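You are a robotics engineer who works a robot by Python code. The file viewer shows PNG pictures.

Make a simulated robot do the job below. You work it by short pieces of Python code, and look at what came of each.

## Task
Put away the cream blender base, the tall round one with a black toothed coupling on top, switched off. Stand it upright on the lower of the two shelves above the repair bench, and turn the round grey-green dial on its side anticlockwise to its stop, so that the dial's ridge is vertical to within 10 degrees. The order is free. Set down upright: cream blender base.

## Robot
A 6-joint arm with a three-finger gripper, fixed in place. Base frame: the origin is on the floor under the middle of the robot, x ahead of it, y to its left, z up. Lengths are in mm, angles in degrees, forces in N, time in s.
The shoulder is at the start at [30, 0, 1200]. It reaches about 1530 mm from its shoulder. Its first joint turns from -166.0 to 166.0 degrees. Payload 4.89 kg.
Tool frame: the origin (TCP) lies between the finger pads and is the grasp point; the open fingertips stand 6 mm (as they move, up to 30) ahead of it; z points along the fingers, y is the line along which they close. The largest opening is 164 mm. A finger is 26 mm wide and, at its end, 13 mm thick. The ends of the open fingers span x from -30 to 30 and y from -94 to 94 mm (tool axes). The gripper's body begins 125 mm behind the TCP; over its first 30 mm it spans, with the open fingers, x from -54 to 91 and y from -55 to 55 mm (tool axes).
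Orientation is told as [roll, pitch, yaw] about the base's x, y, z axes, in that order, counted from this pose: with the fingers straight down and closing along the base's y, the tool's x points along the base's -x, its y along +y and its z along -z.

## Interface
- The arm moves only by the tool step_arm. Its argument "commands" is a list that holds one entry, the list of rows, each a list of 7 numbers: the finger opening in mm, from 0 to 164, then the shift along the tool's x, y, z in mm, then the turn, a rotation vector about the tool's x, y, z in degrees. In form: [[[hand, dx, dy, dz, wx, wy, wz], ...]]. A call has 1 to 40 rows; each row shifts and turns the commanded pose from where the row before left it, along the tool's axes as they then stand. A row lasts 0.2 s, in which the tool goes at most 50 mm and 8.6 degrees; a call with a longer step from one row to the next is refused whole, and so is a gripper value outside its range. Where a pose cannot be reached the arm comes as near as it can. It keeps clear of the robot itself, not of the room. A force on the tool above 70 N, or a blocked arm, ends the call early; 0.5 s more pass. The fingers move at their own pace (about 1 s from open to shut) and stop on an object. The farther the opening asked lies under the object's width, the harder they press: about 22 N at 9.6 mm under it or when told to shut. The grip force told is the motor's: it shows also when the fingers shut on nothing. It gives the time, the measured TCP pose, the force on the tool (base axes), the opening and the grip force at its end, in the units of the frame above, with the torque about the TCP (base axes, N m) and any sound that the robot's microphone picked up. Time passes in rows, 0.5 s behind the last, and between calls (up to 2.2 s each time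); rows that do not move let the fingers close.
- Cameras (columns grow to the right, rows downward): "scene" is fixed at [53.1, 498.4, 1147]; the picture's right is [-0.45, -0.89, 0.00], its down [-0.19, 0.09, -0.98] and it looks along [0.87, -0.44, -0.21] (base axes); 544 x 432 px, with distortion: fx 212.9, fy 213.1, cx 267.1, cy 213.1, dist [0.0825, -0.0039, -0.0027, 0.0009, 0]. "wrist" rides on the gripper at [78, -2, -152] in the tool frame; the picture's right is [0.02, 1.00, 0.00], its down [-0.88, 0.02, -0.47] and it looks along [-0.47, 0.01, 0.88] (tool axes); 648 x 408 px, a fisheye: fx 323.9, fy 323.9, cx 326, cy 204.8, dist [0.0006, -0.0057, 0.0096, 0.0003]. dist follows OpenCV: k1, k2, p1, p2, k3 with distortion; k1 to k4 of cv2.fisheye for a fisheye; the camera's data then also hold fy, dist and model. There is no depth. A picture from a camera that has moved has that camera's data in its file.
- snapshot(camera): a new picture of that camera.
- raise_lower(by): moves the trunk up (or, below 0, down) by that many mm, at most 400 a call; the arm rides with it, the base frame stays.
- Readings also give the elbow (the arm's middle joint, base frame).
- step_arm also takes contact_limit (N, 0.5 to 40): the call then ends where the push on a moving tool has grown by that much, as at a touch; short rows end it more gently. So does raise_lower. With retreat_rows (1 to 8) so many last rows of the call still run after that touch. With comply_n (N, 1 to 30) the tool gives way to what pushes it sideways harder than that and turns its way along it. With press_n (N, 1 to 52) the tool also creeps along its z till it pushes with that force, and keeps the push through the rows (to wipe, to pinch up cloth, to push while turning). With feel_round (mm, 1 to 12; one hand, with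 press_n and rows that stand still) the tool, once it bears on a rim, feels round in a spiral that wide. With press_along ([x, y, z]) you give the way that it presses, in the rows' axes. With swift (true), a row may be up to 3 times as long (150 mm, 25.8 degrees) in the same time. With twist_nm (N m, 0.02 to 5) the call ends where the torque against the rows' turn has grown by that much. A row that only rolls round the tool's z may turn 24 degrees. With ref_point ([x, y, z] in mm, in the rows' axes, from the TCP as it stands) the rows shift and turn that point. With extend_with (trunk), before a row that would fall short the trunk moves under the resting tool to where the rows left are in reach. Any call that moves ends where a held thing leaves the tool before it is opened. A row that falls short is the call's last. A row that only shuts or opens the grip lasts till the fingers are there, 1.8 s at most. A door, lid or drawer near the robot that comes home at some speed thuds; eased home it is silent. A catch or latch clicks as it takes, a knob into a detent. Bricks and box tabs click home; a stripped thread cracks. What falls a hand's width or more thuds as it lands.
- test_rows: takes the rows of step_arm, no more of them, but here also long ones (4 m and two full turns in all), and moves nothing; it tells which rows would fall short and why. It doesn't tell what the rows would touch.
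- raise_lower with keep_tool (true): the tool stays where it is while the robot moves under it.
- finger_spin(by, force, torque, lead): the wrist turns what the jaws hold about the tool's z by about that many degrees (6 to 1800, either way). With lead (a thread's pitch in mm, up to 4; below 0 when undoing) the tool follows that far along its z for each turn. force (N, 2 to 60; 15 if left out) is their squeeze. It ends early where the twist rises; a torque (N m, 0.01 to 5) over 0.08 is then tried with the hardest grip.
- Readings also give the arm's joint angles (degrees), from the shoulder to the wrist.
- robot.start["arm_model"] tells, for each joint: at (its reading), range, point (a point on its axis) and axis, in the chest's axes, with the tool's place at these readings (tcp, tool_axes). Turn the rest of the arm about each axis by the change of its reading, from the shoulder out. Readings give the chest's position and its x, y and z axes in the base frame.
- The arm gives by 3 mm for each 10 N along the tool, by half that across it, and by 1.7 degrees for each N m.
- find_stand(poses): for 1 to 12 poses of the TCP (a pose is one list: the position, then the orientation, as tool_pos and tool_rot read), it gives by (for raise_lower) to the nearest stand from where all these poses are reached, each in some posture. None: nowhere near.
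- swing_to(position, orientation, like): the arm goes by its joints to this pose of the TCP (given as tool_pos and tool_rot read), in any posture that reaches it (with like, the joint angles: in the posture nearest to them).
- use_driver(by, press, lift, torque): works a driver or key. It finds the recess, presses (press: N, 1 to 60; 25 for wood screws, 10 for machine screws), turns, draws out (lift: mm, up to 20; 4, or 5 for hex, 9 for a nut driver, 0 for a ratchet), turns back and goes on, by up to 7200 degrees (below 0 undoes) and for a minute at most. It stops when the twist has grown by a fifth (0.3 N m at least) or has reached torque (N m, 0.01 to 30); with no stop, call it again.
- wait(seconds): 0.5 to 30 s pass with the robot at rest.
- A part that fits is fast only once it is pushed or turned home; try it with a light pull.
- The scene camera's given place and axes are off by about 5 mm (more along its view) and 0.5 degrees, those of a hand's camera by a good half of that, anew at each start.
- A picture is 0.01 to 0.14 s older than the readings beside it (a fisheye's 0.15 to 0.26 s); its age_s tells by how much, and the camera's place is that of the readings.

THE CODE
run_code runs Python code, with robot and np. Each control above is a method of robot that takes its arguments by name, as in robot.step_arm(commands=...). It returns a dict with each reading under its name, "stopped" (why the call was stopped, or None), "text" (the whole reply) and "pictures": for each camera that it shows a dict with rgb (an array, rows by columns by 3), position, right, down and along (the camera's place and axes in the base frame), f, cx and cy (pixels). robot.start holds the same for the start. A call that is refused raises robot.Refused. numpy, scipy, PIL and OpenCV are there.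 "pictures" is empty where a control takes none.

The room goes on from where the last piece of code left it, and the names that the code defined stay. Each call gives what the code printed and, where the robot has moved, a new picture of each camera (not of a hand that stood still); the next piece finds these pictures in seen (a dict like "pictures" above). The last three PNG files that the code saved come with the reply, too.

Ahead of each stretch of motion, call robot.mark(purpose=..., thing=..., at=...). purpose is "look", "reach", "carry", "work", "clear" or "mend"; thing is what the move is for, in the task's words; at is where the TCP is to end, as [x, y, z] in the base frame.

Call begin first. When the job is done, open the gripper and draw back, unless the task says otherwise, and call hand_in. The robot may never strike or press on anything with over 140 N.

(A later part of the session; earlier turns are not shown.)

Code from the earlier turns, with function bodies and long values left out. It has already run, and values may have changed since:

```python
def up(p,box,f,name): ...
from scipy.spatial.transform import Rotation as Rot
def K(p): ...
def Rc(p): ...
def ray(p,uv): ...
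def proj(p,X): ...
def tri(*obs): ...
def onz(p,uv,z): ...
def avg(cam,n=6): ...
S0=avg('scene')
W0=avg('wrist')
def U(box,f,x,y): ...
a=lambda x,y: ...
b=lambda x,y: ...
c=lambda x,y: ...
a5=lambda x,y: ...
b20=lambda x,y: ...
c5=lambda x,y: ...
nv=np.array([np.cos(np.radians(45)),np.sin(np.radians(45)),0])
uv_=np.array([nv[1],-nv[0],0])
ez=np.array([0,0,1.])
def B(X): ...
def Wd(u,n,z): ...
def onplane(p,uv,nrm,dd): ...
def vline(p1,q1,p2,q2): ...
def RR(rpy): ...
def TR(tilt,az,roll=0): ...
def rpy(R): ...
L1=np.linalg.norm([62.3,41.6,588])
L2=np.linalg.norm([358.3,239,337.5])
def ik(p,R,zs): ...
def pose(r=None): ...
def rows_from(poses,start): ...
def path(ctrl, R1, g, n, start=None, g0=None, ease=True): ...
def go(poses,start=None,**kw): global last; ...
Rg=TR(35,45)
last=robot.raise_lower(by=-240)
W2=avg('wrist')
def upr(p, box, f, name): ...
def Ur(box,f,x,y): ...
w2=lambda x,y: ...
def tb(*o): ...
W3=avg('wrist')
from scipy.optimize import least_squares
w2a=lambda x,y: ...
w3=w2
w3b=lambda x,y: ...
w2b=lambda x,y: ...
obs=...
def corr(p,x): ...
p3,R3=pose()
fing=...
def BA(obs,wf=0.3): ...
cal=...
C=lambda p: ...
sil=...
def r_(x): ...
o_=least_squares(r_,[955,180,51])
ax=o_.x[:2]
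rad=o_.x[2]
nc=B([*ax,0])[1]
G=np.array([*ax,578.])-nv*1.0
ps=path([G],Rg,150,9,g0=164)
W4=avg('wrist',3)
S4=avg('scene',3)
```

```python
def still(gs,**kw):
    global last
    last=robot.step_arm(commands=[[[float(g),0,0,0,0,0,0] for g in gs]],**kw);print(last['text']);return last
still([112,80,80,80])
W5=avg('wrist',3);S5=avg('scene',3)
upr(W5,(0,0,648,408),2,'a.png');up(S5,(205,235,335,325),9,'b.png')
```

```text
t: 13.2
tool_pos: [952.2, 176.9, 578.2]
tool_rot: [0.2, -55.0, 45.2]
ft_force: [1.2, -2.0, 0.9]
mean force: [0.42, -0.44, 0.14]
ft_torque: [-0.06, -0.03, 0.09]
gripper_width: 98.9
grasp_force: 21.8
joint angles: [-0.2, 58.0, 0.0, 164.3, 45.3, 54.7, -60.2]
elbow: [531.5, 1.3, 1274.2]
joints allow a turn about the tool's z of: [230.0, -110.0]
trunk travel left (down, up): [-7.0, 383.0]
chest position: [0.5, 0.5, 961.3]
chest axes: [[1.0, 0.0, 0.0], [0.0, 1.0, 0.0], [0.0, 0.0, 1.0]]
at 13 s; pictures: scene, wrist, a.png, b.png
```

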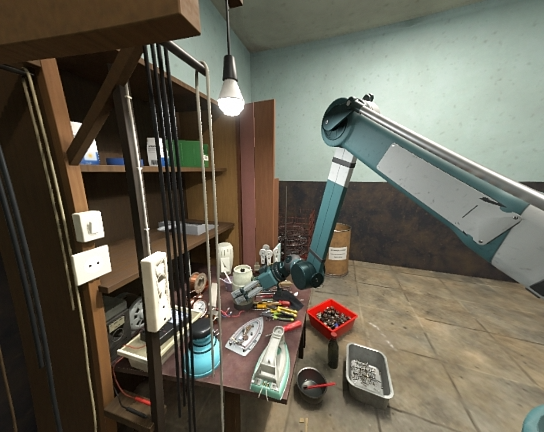

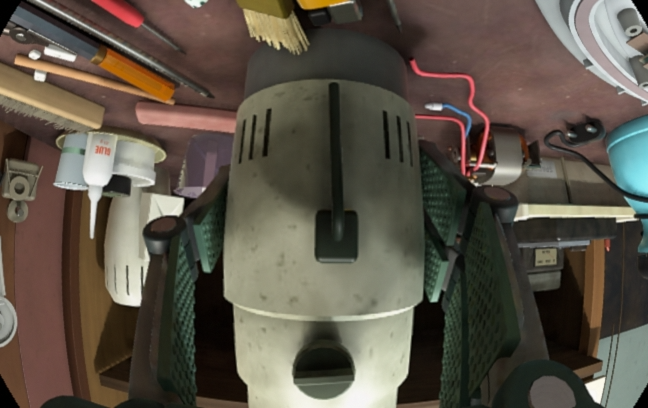

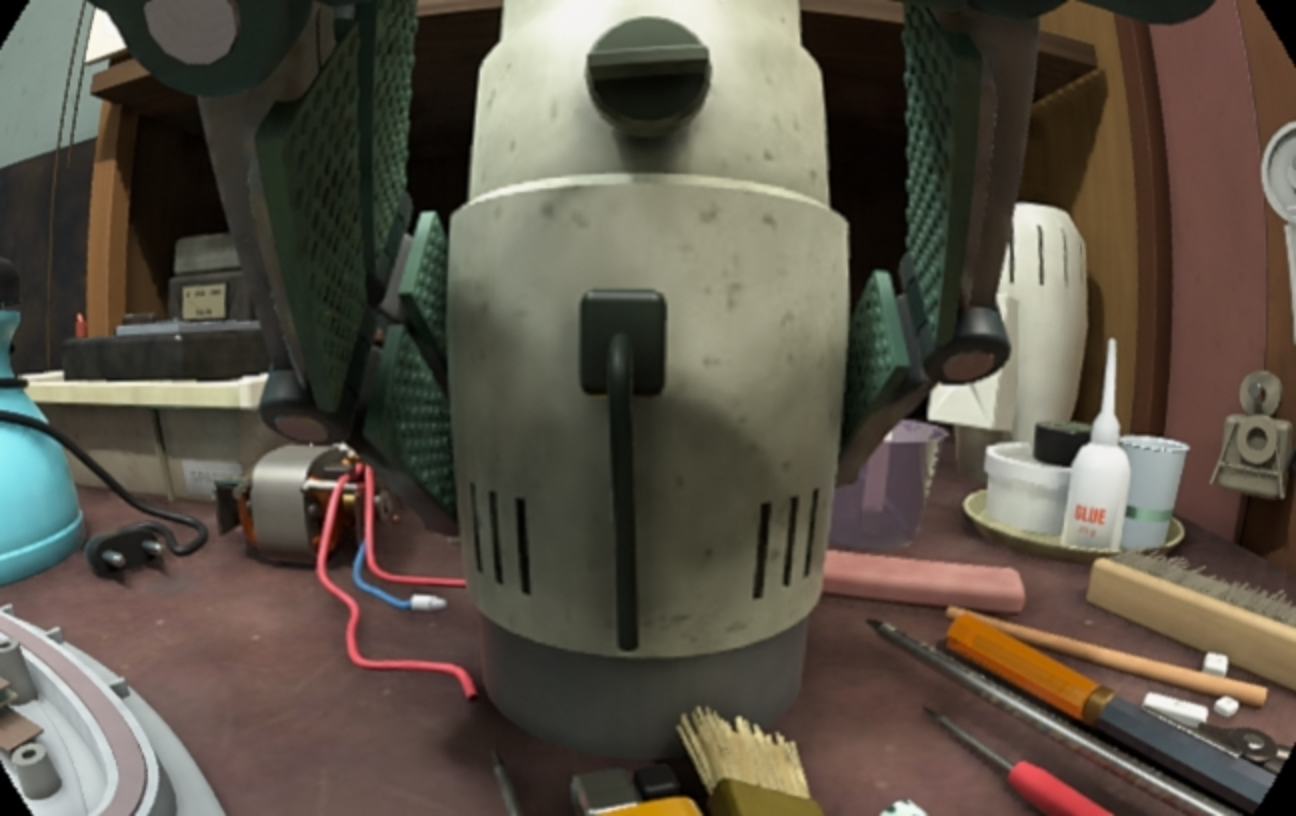

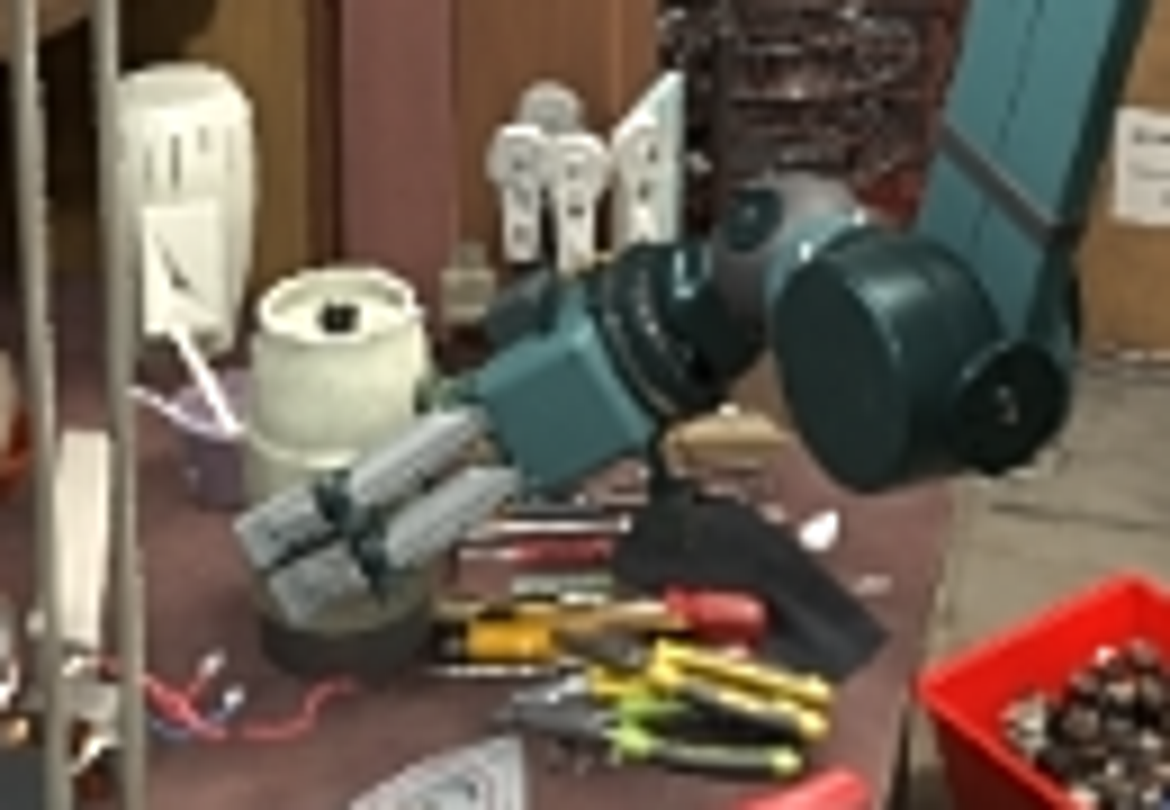

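```python
Pg,Rh=pose()
PL=Wd(450,1085,817+78)
robot.mark(purpose='carry',thing='cream blender base',at=list(map(float,PL)))
go(path([Pg+ez*45],Rh,80,5))
W6=avg('wrist',3)
upr(W6,(0,0,648,408),2,'a.png')
```

```text
t: 14.5
tool_pos: [953.4, 175.0, 622.0]
tool_rot: [0.2, -54.8, 45.0]
ft_force: [0.3, -0.2, -7.9]
ft_torque: [-0.07, 0.04, -0.01]
gripper_width: 98.9
grasp_force: 22.3
joint angles: [-0.2, 53.7, 0.0, 161.3, 45.2, 54.9, -60.1]
elbow: [509.5, 2.0, 1312.6]
joints allow a turn about the tool's z of: [230.0, -110.0]
trunk travel left (down, up): [-7.0, 383.0]
chest position: [0.7, 0.5, 961.3]
chest axes: [[1.0, 0.0, -0.0002], [0.0, 1.0, -0.0001], [0.0002, 0.0001, 1.0]]
at 15 s; pictures: scene, wrist, a.png
```

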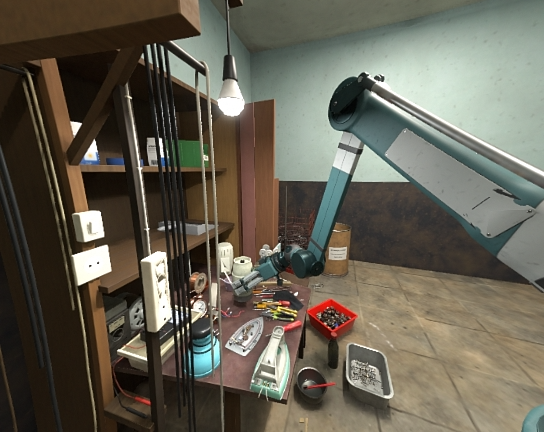

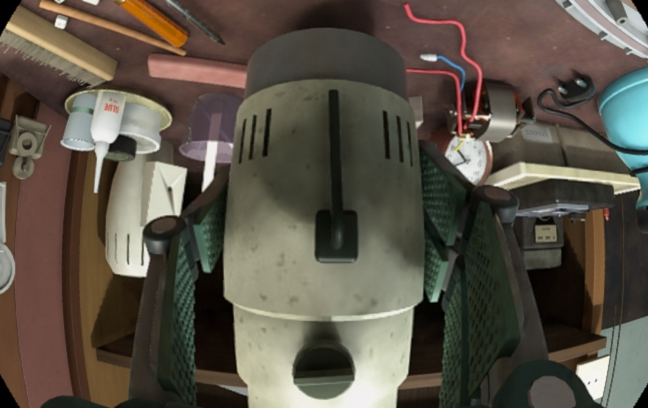

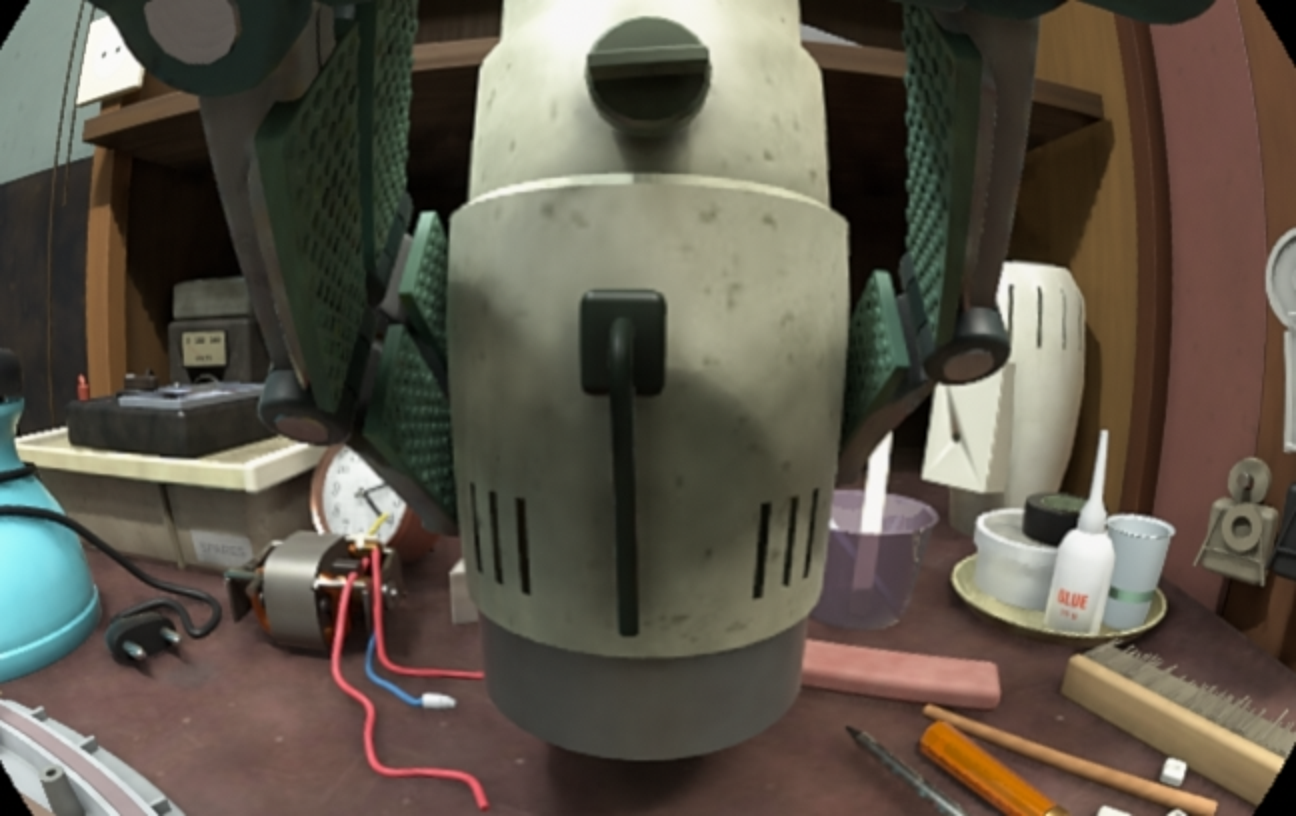

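```python
def links(p,R,zs=961):
    q=np.radians(ik(p,R,zs));e=np.array([np.cos(-q[0]),np.sin(-q[0]),0]);sh=np.array([30,0,zs])
    el=sh+L1*(e*np.sin(q[1])+ez*np.cos(q[1]));fe=el+L2*(e*np.sin(q[2])+ez*np.cos(q[2]));return [sh,el,fe,fe+100*e,np.array(p)]
def sd(X,a_,b_):
    t=np.clip((X-a_)@(b_-a_)/((b_-a_)@(b_-a_)),0,1);return np.linalg.norm(X-a_-t*(b_-a_))
ol,dl=ray(C(S0),a(694,310))
def lampclear(ps):
    out={}
    for t in (500,580,650,700,800,900,1000):
        X=ol+dl*t
        out[t]=round(min(min(sd(X,L[i],L[i+1]) for i in range(4)) for L in [links(p,R) for p,R,g in ps])-t*0.052)
    return out
for yaw in (45,52,57):
  Rp=Rot.from_euler('z',yaw-45.2,degrees=True).as_matrix()@Rh
  ps=path([Wd(549,790,960),Wd(500,840,935),Wd(455,1080,915)],Rp,80,36)
  print(yaw,lampclear(ps),ik(*ps[-1][:2],961))
print(np.array([B(p) for p,R,g in ps]))
print(max(np.linalg.norm(r[1:4]) for r in rows_from(ps,pose())))
```

```text
45 {500: 169, 580: 131, 650: 119, 700: 125, 800: 166, 900: 228, 1000: 279} [-16.9  40.5 126.6  34.1  43.8 -43.1]
52 {500: 184, 580: 144, 650: 129, 700: 131, 800: 164, 900: 220, 1000: 273} [-15.4  41.8 125.5  40.6  49.  -52.4]
57 {500: 194, 580: 154, 650: 136, 700: 135, 800: 162, 900: 214, 1000: 271} [-14.4  42.8 124.5  44.2  53.1 -58.1]
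[[ 550.4  797.9  623.9]
 [ 550.4  797.7  629.6]
 [ 550.3  797.5  639. ]
 [ 550.2  797.3  651.6]
 [ 549.9  797.2  667.1]
 [ 549.5  797.1  685.1]
 [ 548.9  797.3  705.1]
 [ 548.   797.7  726.3]
 [ 546.9  798.6  748.3]
 [ 545.4  800.   770.5]
 [ 543.5  802.   792.3]
 [ 541.2  804.9  813.2]
 [ 538.5  808.7  832.8]
 [ 535.4  813.6  850.8]
 [ 531.9  819.7  866.9]
 [ 527.9  827.1  881. ]
 [ 523.6  835.8  892.9]
 [ 519.1  846.   902.8]
 [ 514.2  857.6  910.5]
 [ 509.2  870.5  916.4]
 [ 504.1  884.7  920.6]
 [ 498.9  900.1  923.3]
 [ 493.7  916.5  924.7]
 [ 488.7  933.6  925.2]
 [ 483.8  951.1  924.9]
 [ 479.2  968.8  924.1]
 [ 474.9  986.4  923. ]
 [ 470.9 1003.4  921.6]
 [ 467.3 1019.5  920.3]
 [ 464.1 1034.3  919. ]
 [ 461.3 1047.5  917.8]
 [ 459.1 1058.8  916.8]
 [ 457.3 1067.9  916. ]
 [ 456.  1074.6  915.5]
 [ 455.3 1078.6  915.1]
 [ 455.  1080.   915. ]]
22.260785399870148
at 15 s; pictures: none, as the robot has not moved
```

```python
Rp=Rot.from_euler('z',50-45.2,degrees=True).as_matrix()@Rh
PL=Wd(450,1082,895)
robot.mark(purpose='carry',thing='cream blender base',at=list(map(float,PL)))
ps=path([Wd(549,790,960),Wd(500,840,940),Wd(450,1082,912)],Rp,80,24)
go(ps)
W7=avg('wrist',3);S7=avg('scene',3)
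upr(W7,(0,0,648,408),2,'a.png');up(S7,(60,0,400,300),4,'b.png')
print(B(pose()[0]))
```

```text
t: 19.8
tool_pos: [1082.1, 447.0, 912.3]
tool_rot: [0.0, -55.5, 49.9]
ft_force: [-0.4, 0.0, -8.4]
ft_torque: [0.03, -0.01, -0.01]
gripper_width: 98.9
grasp_force: 21.7
joint angles: [-16.1, 41.3, 0.0, 126.3, 39.1, 46.9, -49.9]
elbow: [406.2, 106.6, 1405.2]
joints allow a turn about the tool's z of: [220.0, -120.0]
trunk travel left (down, up): [-7.0, 383.0]
chest position: [0.8, 0.6, 961.3]
chest axes: [[1.0, 0.0, -0.0004], [0.0, 1.0, -0.0002], [0.0004, 0.0002, 1.0]]
[ 449.1 1081.2  912.3]
at 20 s; pictures: scene, wrist, a.png, b.png
```

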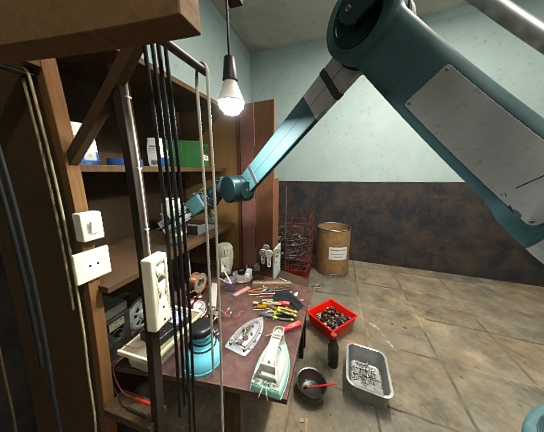

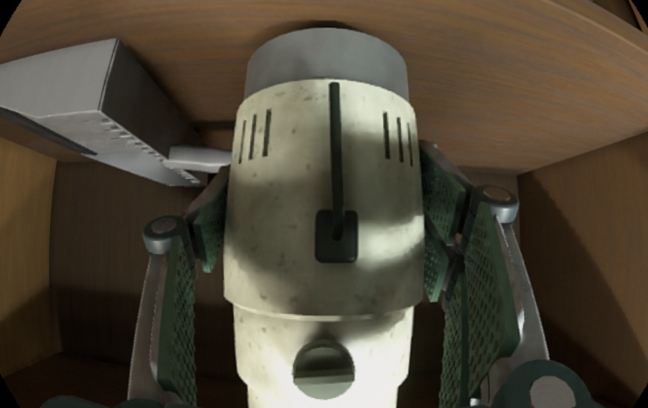

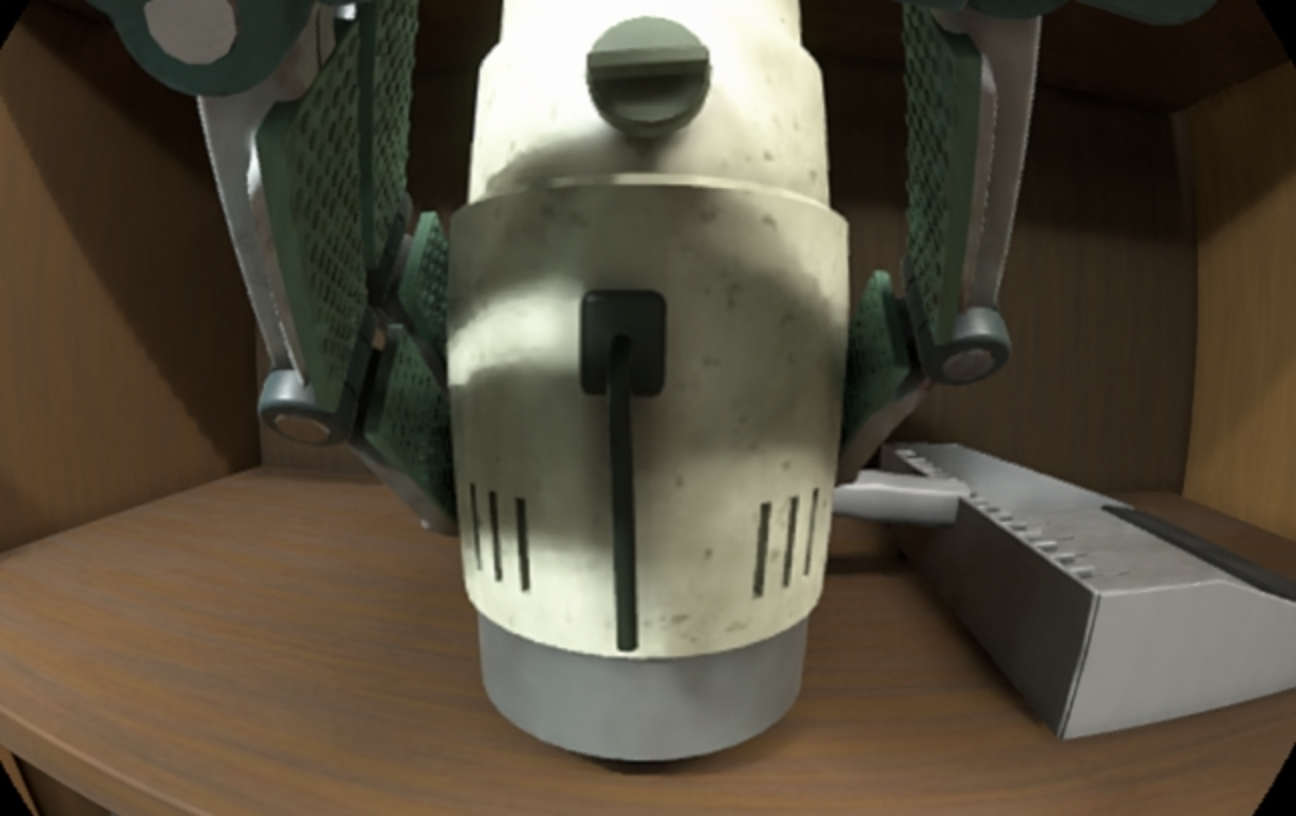

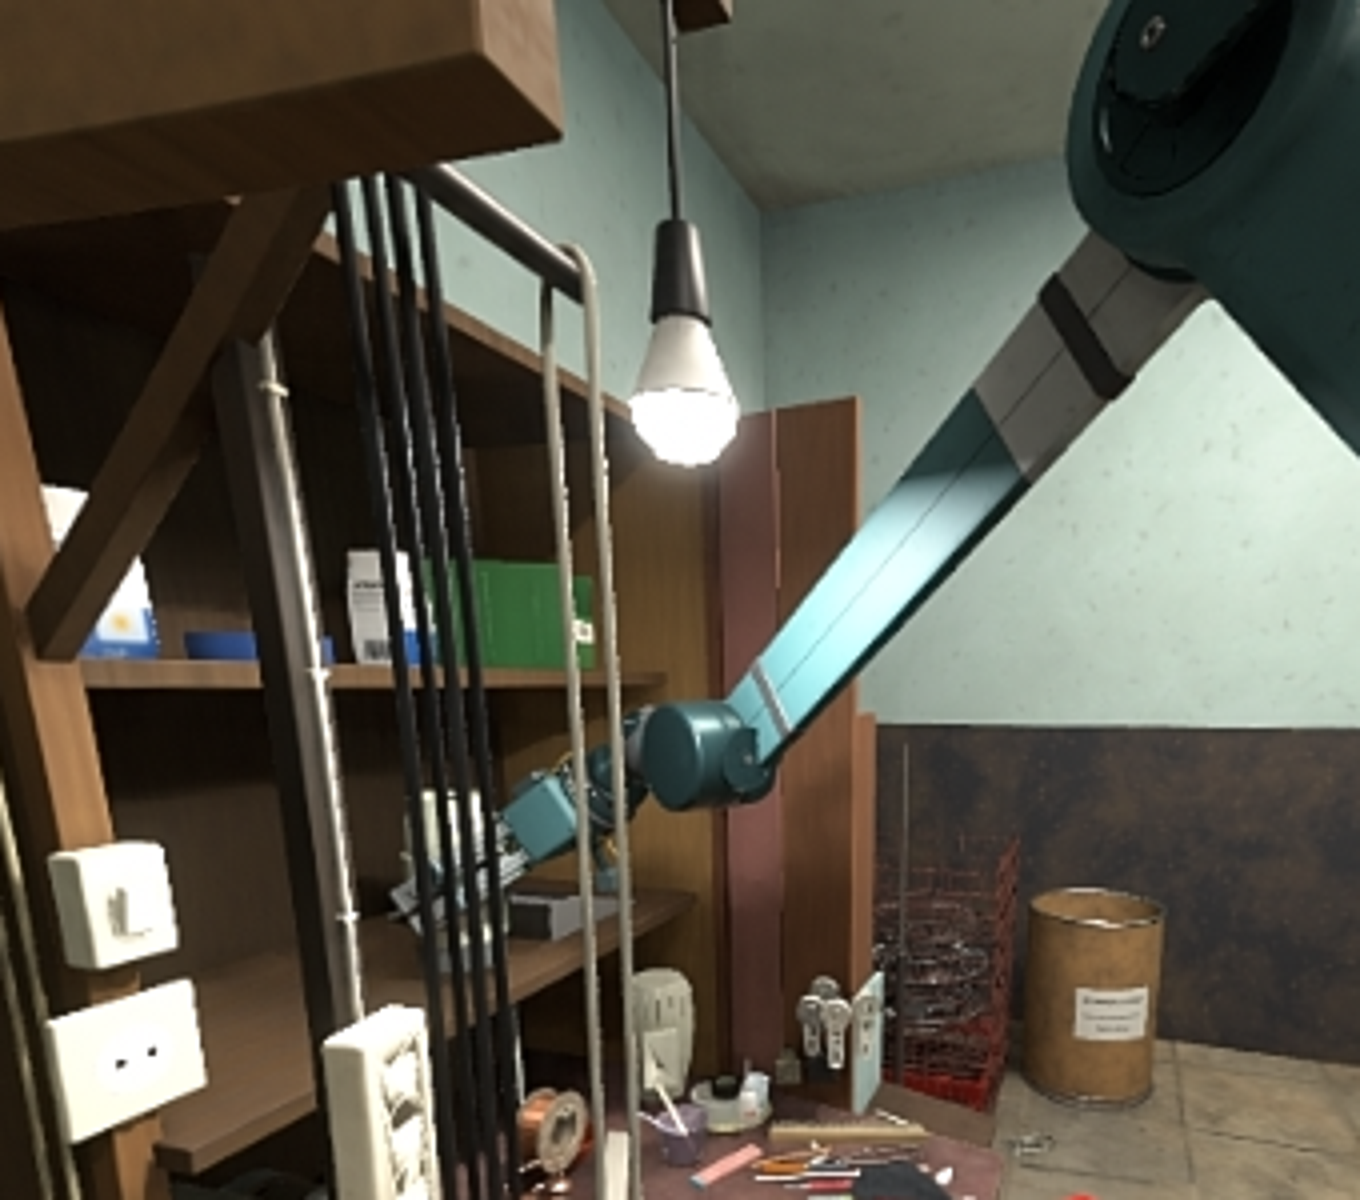

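```python
w7=lambda x,y:Ur((0,0),2,x,y)
print('pan',tb((C(W7),w7(1064,738)),(C(W2),w2b(915,303)),(C(S0),a5(993,677))),'edge',[B(onz(C(W7),w7(*q),818)) for q in ((0,712),(200,812))])
p,_=pose()
ps=[(p-ez*k,Rp,80) for k in (4,8,11,13,14.5,16,17.5,19,20.5,22,23.5,25,26.5,28)]
go(ps,contact_limit=6)
print(B(pose()[0]))
```

```text
pan (array([1153.5,  340.3,  819.8]), array([ 575. , 1056.3,  819.8]), [2.3, 0.8, 2.2]) edge [array([248.7, 999.1, 818. ]), array([ 346.9, 1001.5,  818. ])]
t: 21.8
tool_pos: [1082.4, 447.2, 898.0]
tool_rot: [0.1, -54.9, 50.6]
ft_force: [-0.2, -0.5, -7.3]
ft_torque: [0.02, 0.05, -0.02]
gripper_width: 98.9
grasp_force: 22.1
joint angles: [-16.1, 42.2, 0.0, 127.2, 38.9, 47.7, -50.1]
elbow: [414.3, 110.3, 1398.2]
joints allow a turn about the tool's z of: [220.0, -120.0]
trunk travel left (down, up): [-8.0, 382.0]
chest position: [0.8, 0.6, 961.2]
chest axes: [[1.0, 0.0, -0.0003], [0.0, 1.0, -0.0001], [0.0003, 0.0001, 1.0]]
stopped in row 8: the force on the tool changed by as much as was asked; the commanded pose now lies on the row's line, as far along as the tool got
[ 449.2 1081.6  898. ]
at 22 s; pictures: scene, wrist
```

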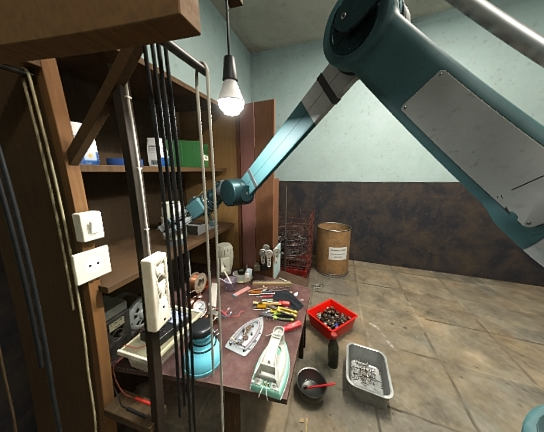

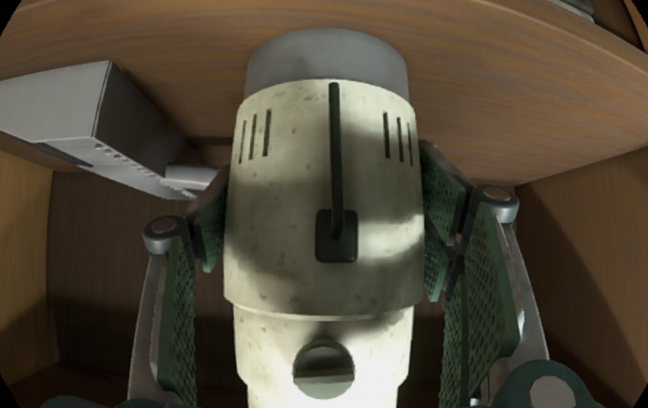

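```python
p,R=pose()
go([(p-ez*0.8,R,80),(p-ez*1.6,R,80),(p-ez*1.6,R,80),(p-ez*1.6,R,80)])
```

```text
t: 22.7
tool_pos: [1081.6, 447.8, 898.2]
tool_rot: [0.1, -54.8, 50.5]
ft_force: [0.9, 2.2, -3.4]
mean force: [0.53, 0.72, -3.63]
ft_torque: [0.0, 0.11, -0.03]
gripper_width: 98.9
grasp_force: 21.9
joint angles: [-16.2, 42.2, 0.0, 127.2, 38.8, 47.6, -50.0]
elbow: [413.5, 111.0, 1402.3]
joints allow a turn about the tool's z of: [220.0, -120.0]
trunk travel left (down, up): [-8.0, 382.0]
chest position: [0.6, 0.6, 961.3]
chest axes: [[1.0, 0.0, -0.0002], [0.0, 1.0, -0.0001], [0.0002, 0.0001, 1.0]]
at 23 s; pictures: scene, wrist
```

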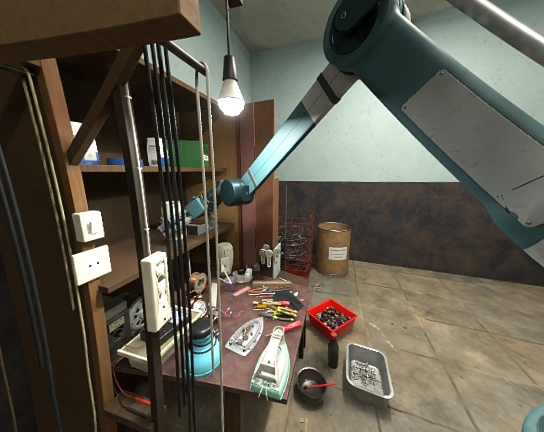

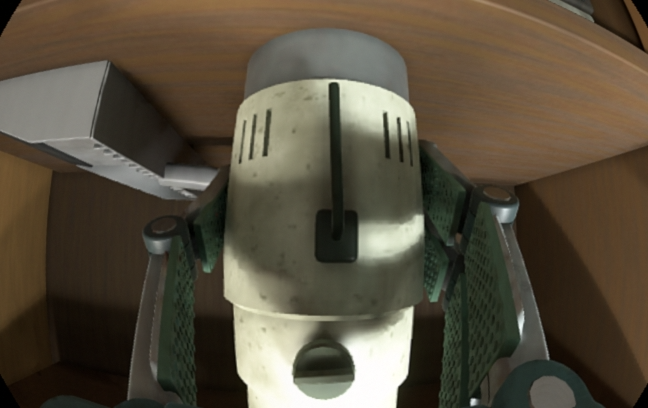

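```python
Pp,Rpl=pose()
W8=avg('wrist',4)
upr(W4,(285,0,365,80),12,'a.png');upr(W3,(305,180,355,230),20,'b.png');upr(W8,(285,0,365,80),12,'c.png')
```

```text
at 23 s; pictures: a.png, b.png, c.png
```

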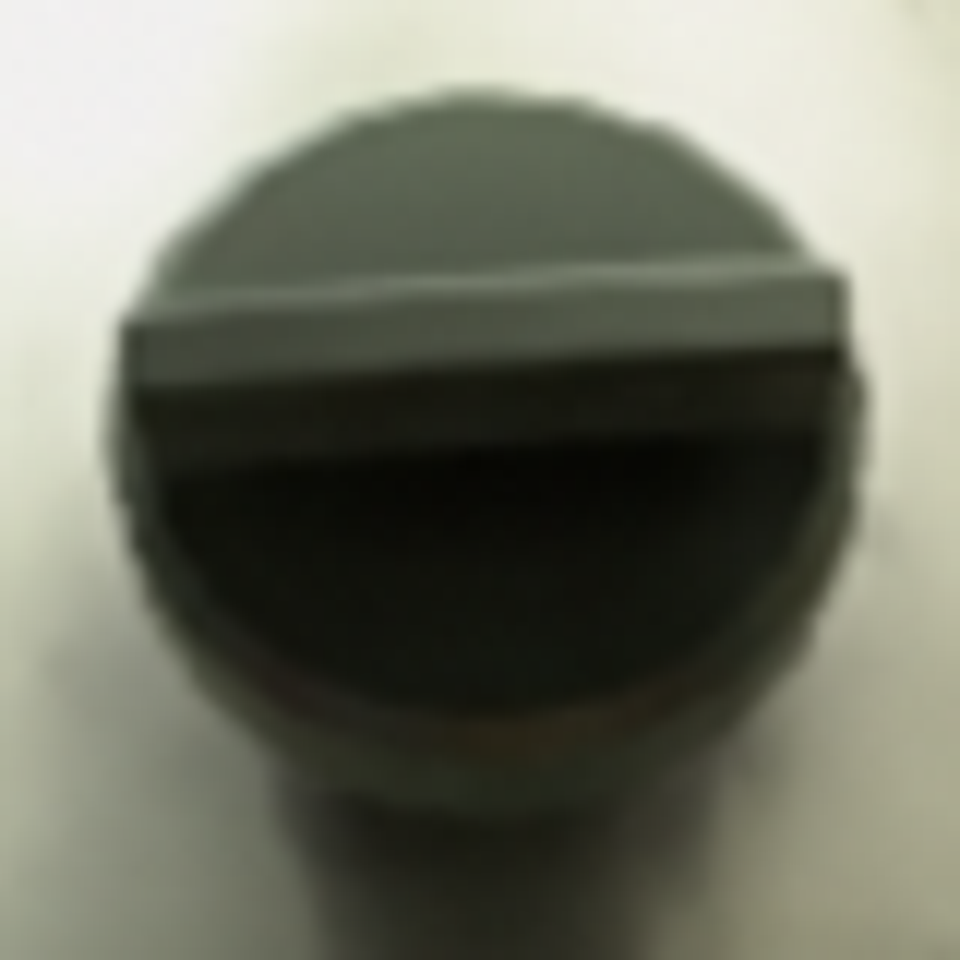

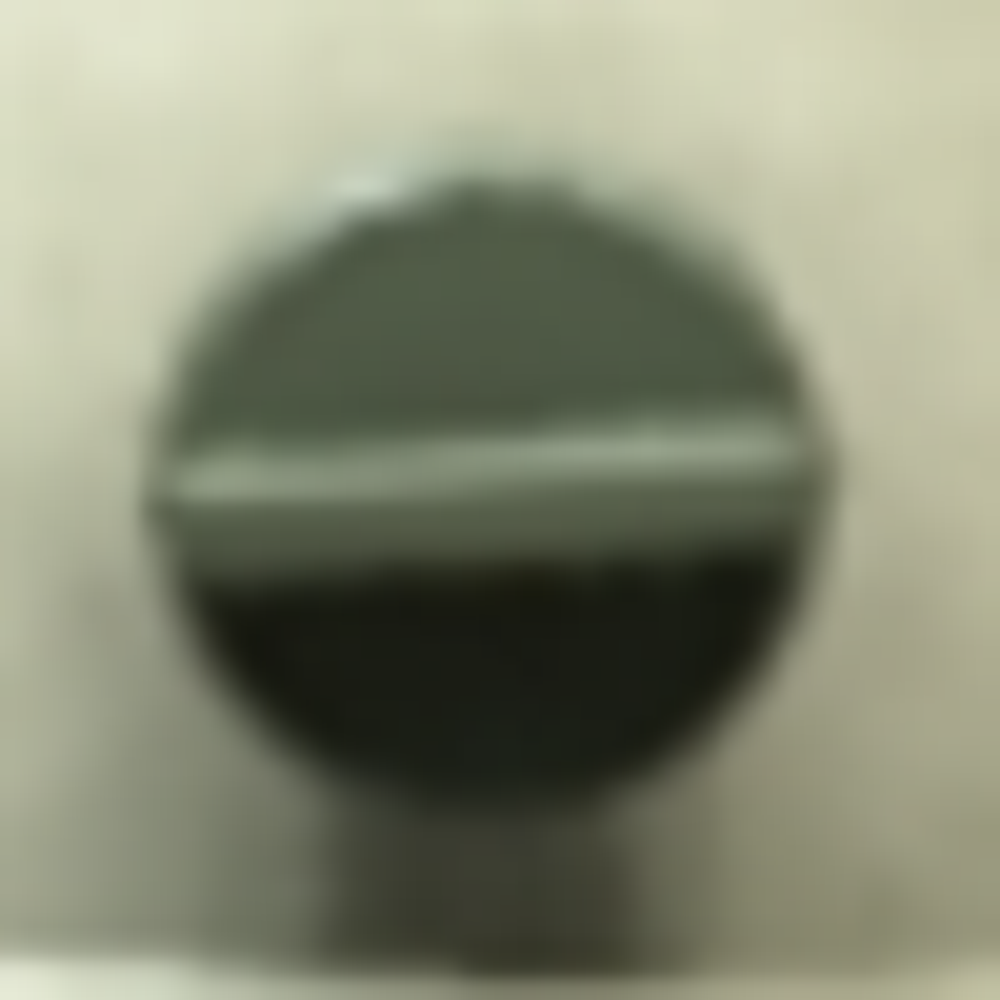

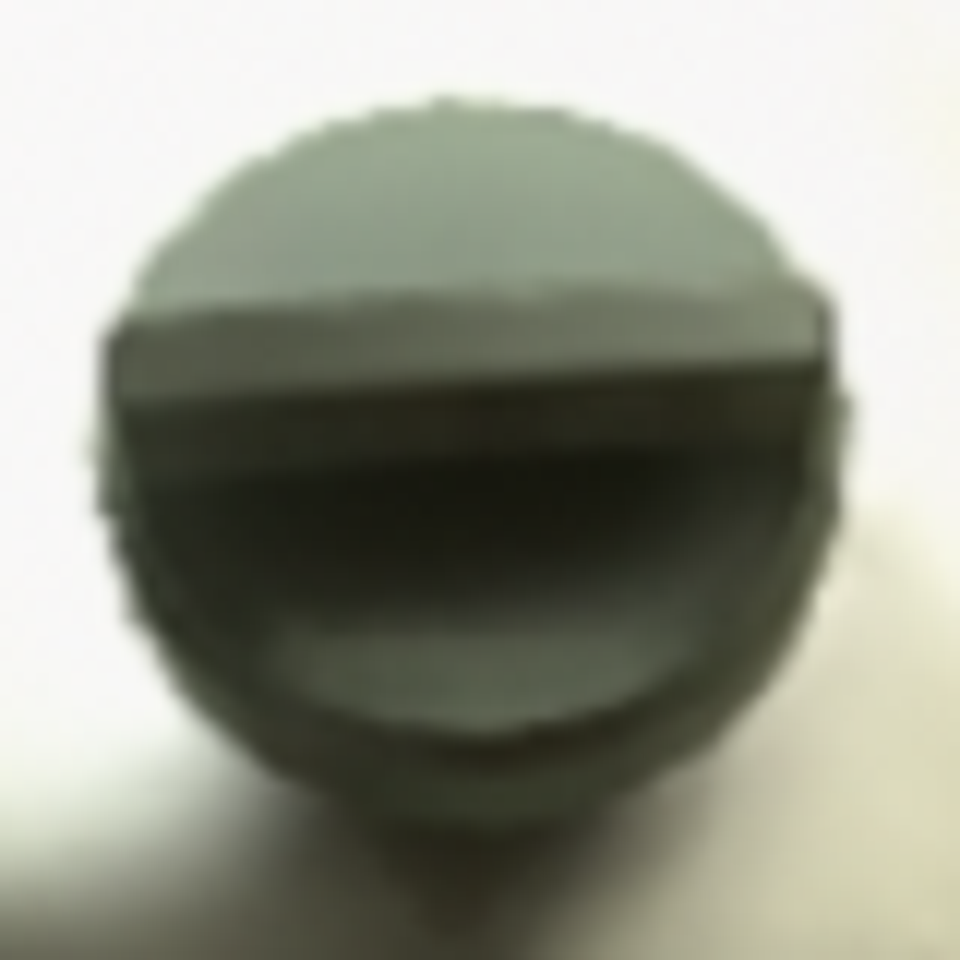

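```python
d4=lambda x,y:Ur((285,0),12,x,y); d3=lambda x,y:Ur((305,180),20,x,y); w4=w7
obs['ridgeLB']=[(W4,d4(122,392)),(W3,d3(168,592))]
obs['ridgeRB']=[(W4,d4(845,342)),(W3,d3(818,542))]
obs['ridgeMT']=[(W4,d4(483,288)),(W3,d3(492,492))]
obs['ridgeMB']=[(W4,d4(483,366)),(W3,d3(495,567))]
obs['discB']=[(W4,d4(490,722)),(W3,d3(492,812))]
obs['discT']=[(W4,d4(485,92)),(W3,d3(492,185))]
obs['dial'].append((W4,d4(483,327)))
obs['wire'].append((W4,w4(470,693)))
obs['conn'].append((W4,w4(429,603)))
obs['slot1']=[(W3,w3b(280,1048)),(W4,w4(528,590))]
obs['slot2']=[(W3,w3b(588,1052)),(W4,w4(761,598))]
obs['gluetip'].append((W4,w4(1113,345)))
obs['chalk'].append((W4,w4(1177,709)));obs['chalk2'].append((W4,w4(1217,663)))
obs['stick'].append((W4,w4(888,356)))
obs['pan'].append((W7,w7(1064,738)));obs['pantop'].append((W7,w7(1098,591)))
obs.pop('grommet')
cal,pts=BA(obs,0.4)
for n in ('dial','ridgeLB','ridgeRB','ridgeMT','ridgeMB','discB','discT','slot1','slot2','coupling'): print(n,B(pts[n]))
zb=pts['ridgeMB'][2]
print('ridge base',B(onz(C(W4),d4(485,448),zb)),'disc back',B(onz(C(W4),d4(490,812),pts['discB'][2]-0.7)))
```

```text
cal [ 0.58 -2.03 -2.78  0.3  -0.13  0.12 -0.68 -7.85 -2.05  0.42  0.32 -0.37] rms 0.8425114197580779 [ 4.19  0.54  5.05 -0.1  -2.47 -0.13 -2.01  0.74 -2.9   0.02 -3.21 -0.38]
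dial [550.7 735.5 648. ]
ridgeLB [540.3 732.8 644.8]
ridgeRB [561.2 733.  646.8]
ridgeMT [550.7 733.1 648.3]
ridgeMB [550.7 733.2 645.8]
discB [551.  739.1 636.4]
discT [550.6 739.  658.1]
slot1 [525.5 754.5 542.2]
slot2 [576.6 757.2 540.2]
coupling [551.5 797.  683. ]
ridge base [550.8 739.8 645.8] disc back [551.  746.4 635.7]
at 23 s; pictures: none, as the robot has not moved
```

```python
T=lambda X:Pp+Rpl@Rh.T@(X-Pg)
D=T((pts['ridgeMT']+pts['ridgeMB'])/2+nv*2-uv_*0.4)
AX=T(np.array([*ax,578.]))
azd=50.3;dv=np.array([np.cos(np.radians(azd)),np.sin(np.radians(azd)),0])
print(D,B(D),AX,(AX-D)@dv)
Rd=TR(0,azd,90-5)
Pd=D-dv*62
p0,Ra=pose()
sm=lambda t:(lambda x:x*x*(3-2*x))(np.clip(t,0,1))
ps=[];N=24
for i in range(1,N+1):
    t=i/N;tp=sm(t/0.6)
    c1=p0-Ra[:,2]*125
    p=(1-tp)**2*p0+2*tp*(1-tp)*c1+tp**2*Pd
    tr=sm((t-0.22)/0.78)
    R=TR(35.2*(1-tr),50.5+(azd-50.5)*tr,85*tr)
    g=132+(16-132)*sm((t-0.4)/0.5)
    ps.append((p,R,g))
def clr(p,R,g):
    tip=6+24*np.sqrt(max(0,1-(g/164)**2))
    P=np.array([[x,sy*(g/2+th),z] for x in (-30,0,30) for sy in (-1,1) for th in (0,13) for z in (tip,tip-20,tip-45)])@R.T+p
    return round(min(np.linalg.norm((P-AX)[:,:2],axis=1))-51.4),round(min(np.linalg.norm(P-D,axis=1)))
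print([clr(*q) for q in ps])
rows=rows_from(ps,pose());print(max(np.linalg.norm(r[4:]) for r in rows),max(np.linalg.norm(r[1:4]) for r in rows))
print(lampclear(ps),[ik(p,R,961) for p,R,g in ps[3::5]])
print(robot.test_rows(commands=[rows])['text'])
```

```text
[1042.81  398.09  967.26] [ 455.9 1018.9  967.3] [1083.25  448.19  898.  ] 64.37705495848846
[(14, 91), (14, 84), (14, 76), (14, 69), (16, 65), (22, 66), (29, 66), (34, 65), (38, 64), (41, 64), (41, 62), (39, 59), (37, 55), (35, 51), (34, 45), (35, 41), (37, 37), (41, 35), (43, 33), (44, 33), (44, 33), (45, 33), (45, 33), (45, 33)]
7.367103006680856 17.8463250459992
{500: 177, 580: 140, 650: 128, 700: 134, 800: 172, 900: 221, 1000: 255} [array([-14.9,  38.5, 127.2,  39.5,  48.4, -51.1]), array([-11.8,  32.5, 128.9,  45.5,  48.3, -48. ]), array([ -9.6,  33.1, 135.7,  61.7,  44.4, -30.8]), array([ -8.9,  37.4, 142.3,  80.7,  41.8, -13. ]), array([ -8.8,  39.9, 145.1,  90. ,  41.5,  -5. ])]
every row is in reach
at 23 s; pictures: scene, wrist
```

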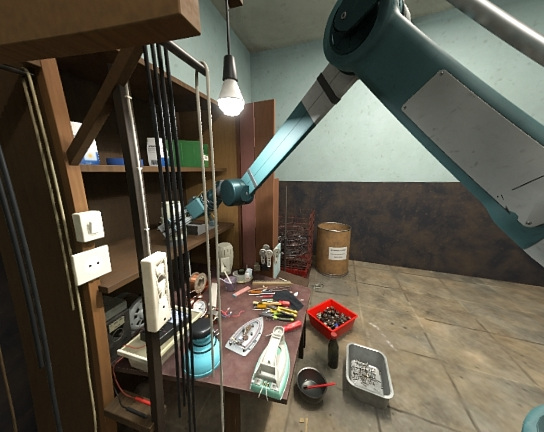

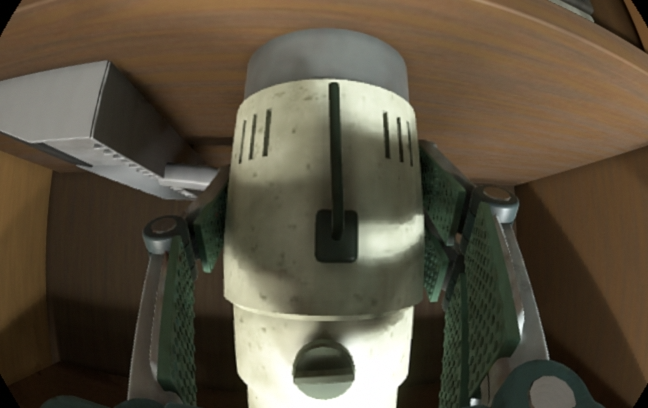

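```python
robot.mark(purpose='clear',thing='cream blender base',at=list(map(float,Pp)))
still([132])
robot.mark(purpose='reach',thing='round grey-green dial',at=list(map(float,D-dv*24)))
go(ps)
W9=avg('wrist',6);S9=avg('scene',4)
print(pose()[0]-Pd,Rot.from_matrix(Rd.T@pose()[1]).as_rotvec(degrees=True))
up(W9,(200,60,460,260),6,'a.png');up(S9,(140,160,300,270),8,'b.png')
```

```text
t: 24.4
tool_pos: [1080.1, 447.4, 897.0]
tool_rot: [0.1, -54.8, 50.5]
ft_force: [-0.6, -0.3, 0.0]
mean force: [-0.15, -0.09, -1.86]
ft_torque: [-0.05, 0.01, 0.02]
gripper_width: 132.0
grasp_force: 0.0
joint angles: [-16.1, 42.2, 0.0, 127.2, 38.8, 47.7, -50.0]
elbow: [413.5, 111.0, 1402.3]
joints allow a turn about the tool's z of: [220.0, -120.0]
trunk travel left (down, up): [-8.0, 382.0]
chest position: [0.5, 0.5, 961.3]
chest axes: [[1.0, 0.0, 0.0], [0.0, 1.0, 0.0], [0.0, 0.0, 1.0]]
t: 29.3
tool_pos: [1003.8, 351.6, 967.7]
tool_rot: [89.6, -5.0, -39.8]
ft_force: [0.1, 0.7, -0.2]
ft_torque: [0.01, 0.0, -0.03]
gripper_width: 17.3
grasp_force: 0.1
joint angles: [-8.9, 39.7, 0.0, 145.0, 89.5, 41.1, -4.7]
elbow: [404.2, 59.6, 1416.5]
joints allow a turn about the tool's z of: [170.0, -160.0]
trunk travel left (down, up): [-8.0, 382.0]
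chest position: [0.6, 0.5, 961.3]
chest axes: [[1.0, 0.0, -0.0001], [0.0, 1.0, 0.0], [0.0001, 0.0, 1.0]]
[0.59 1.21 0.44] [ 0.41 -0.1   0.  ]
at 29 s; pictures: scene, wrist, a.png, b.png
```

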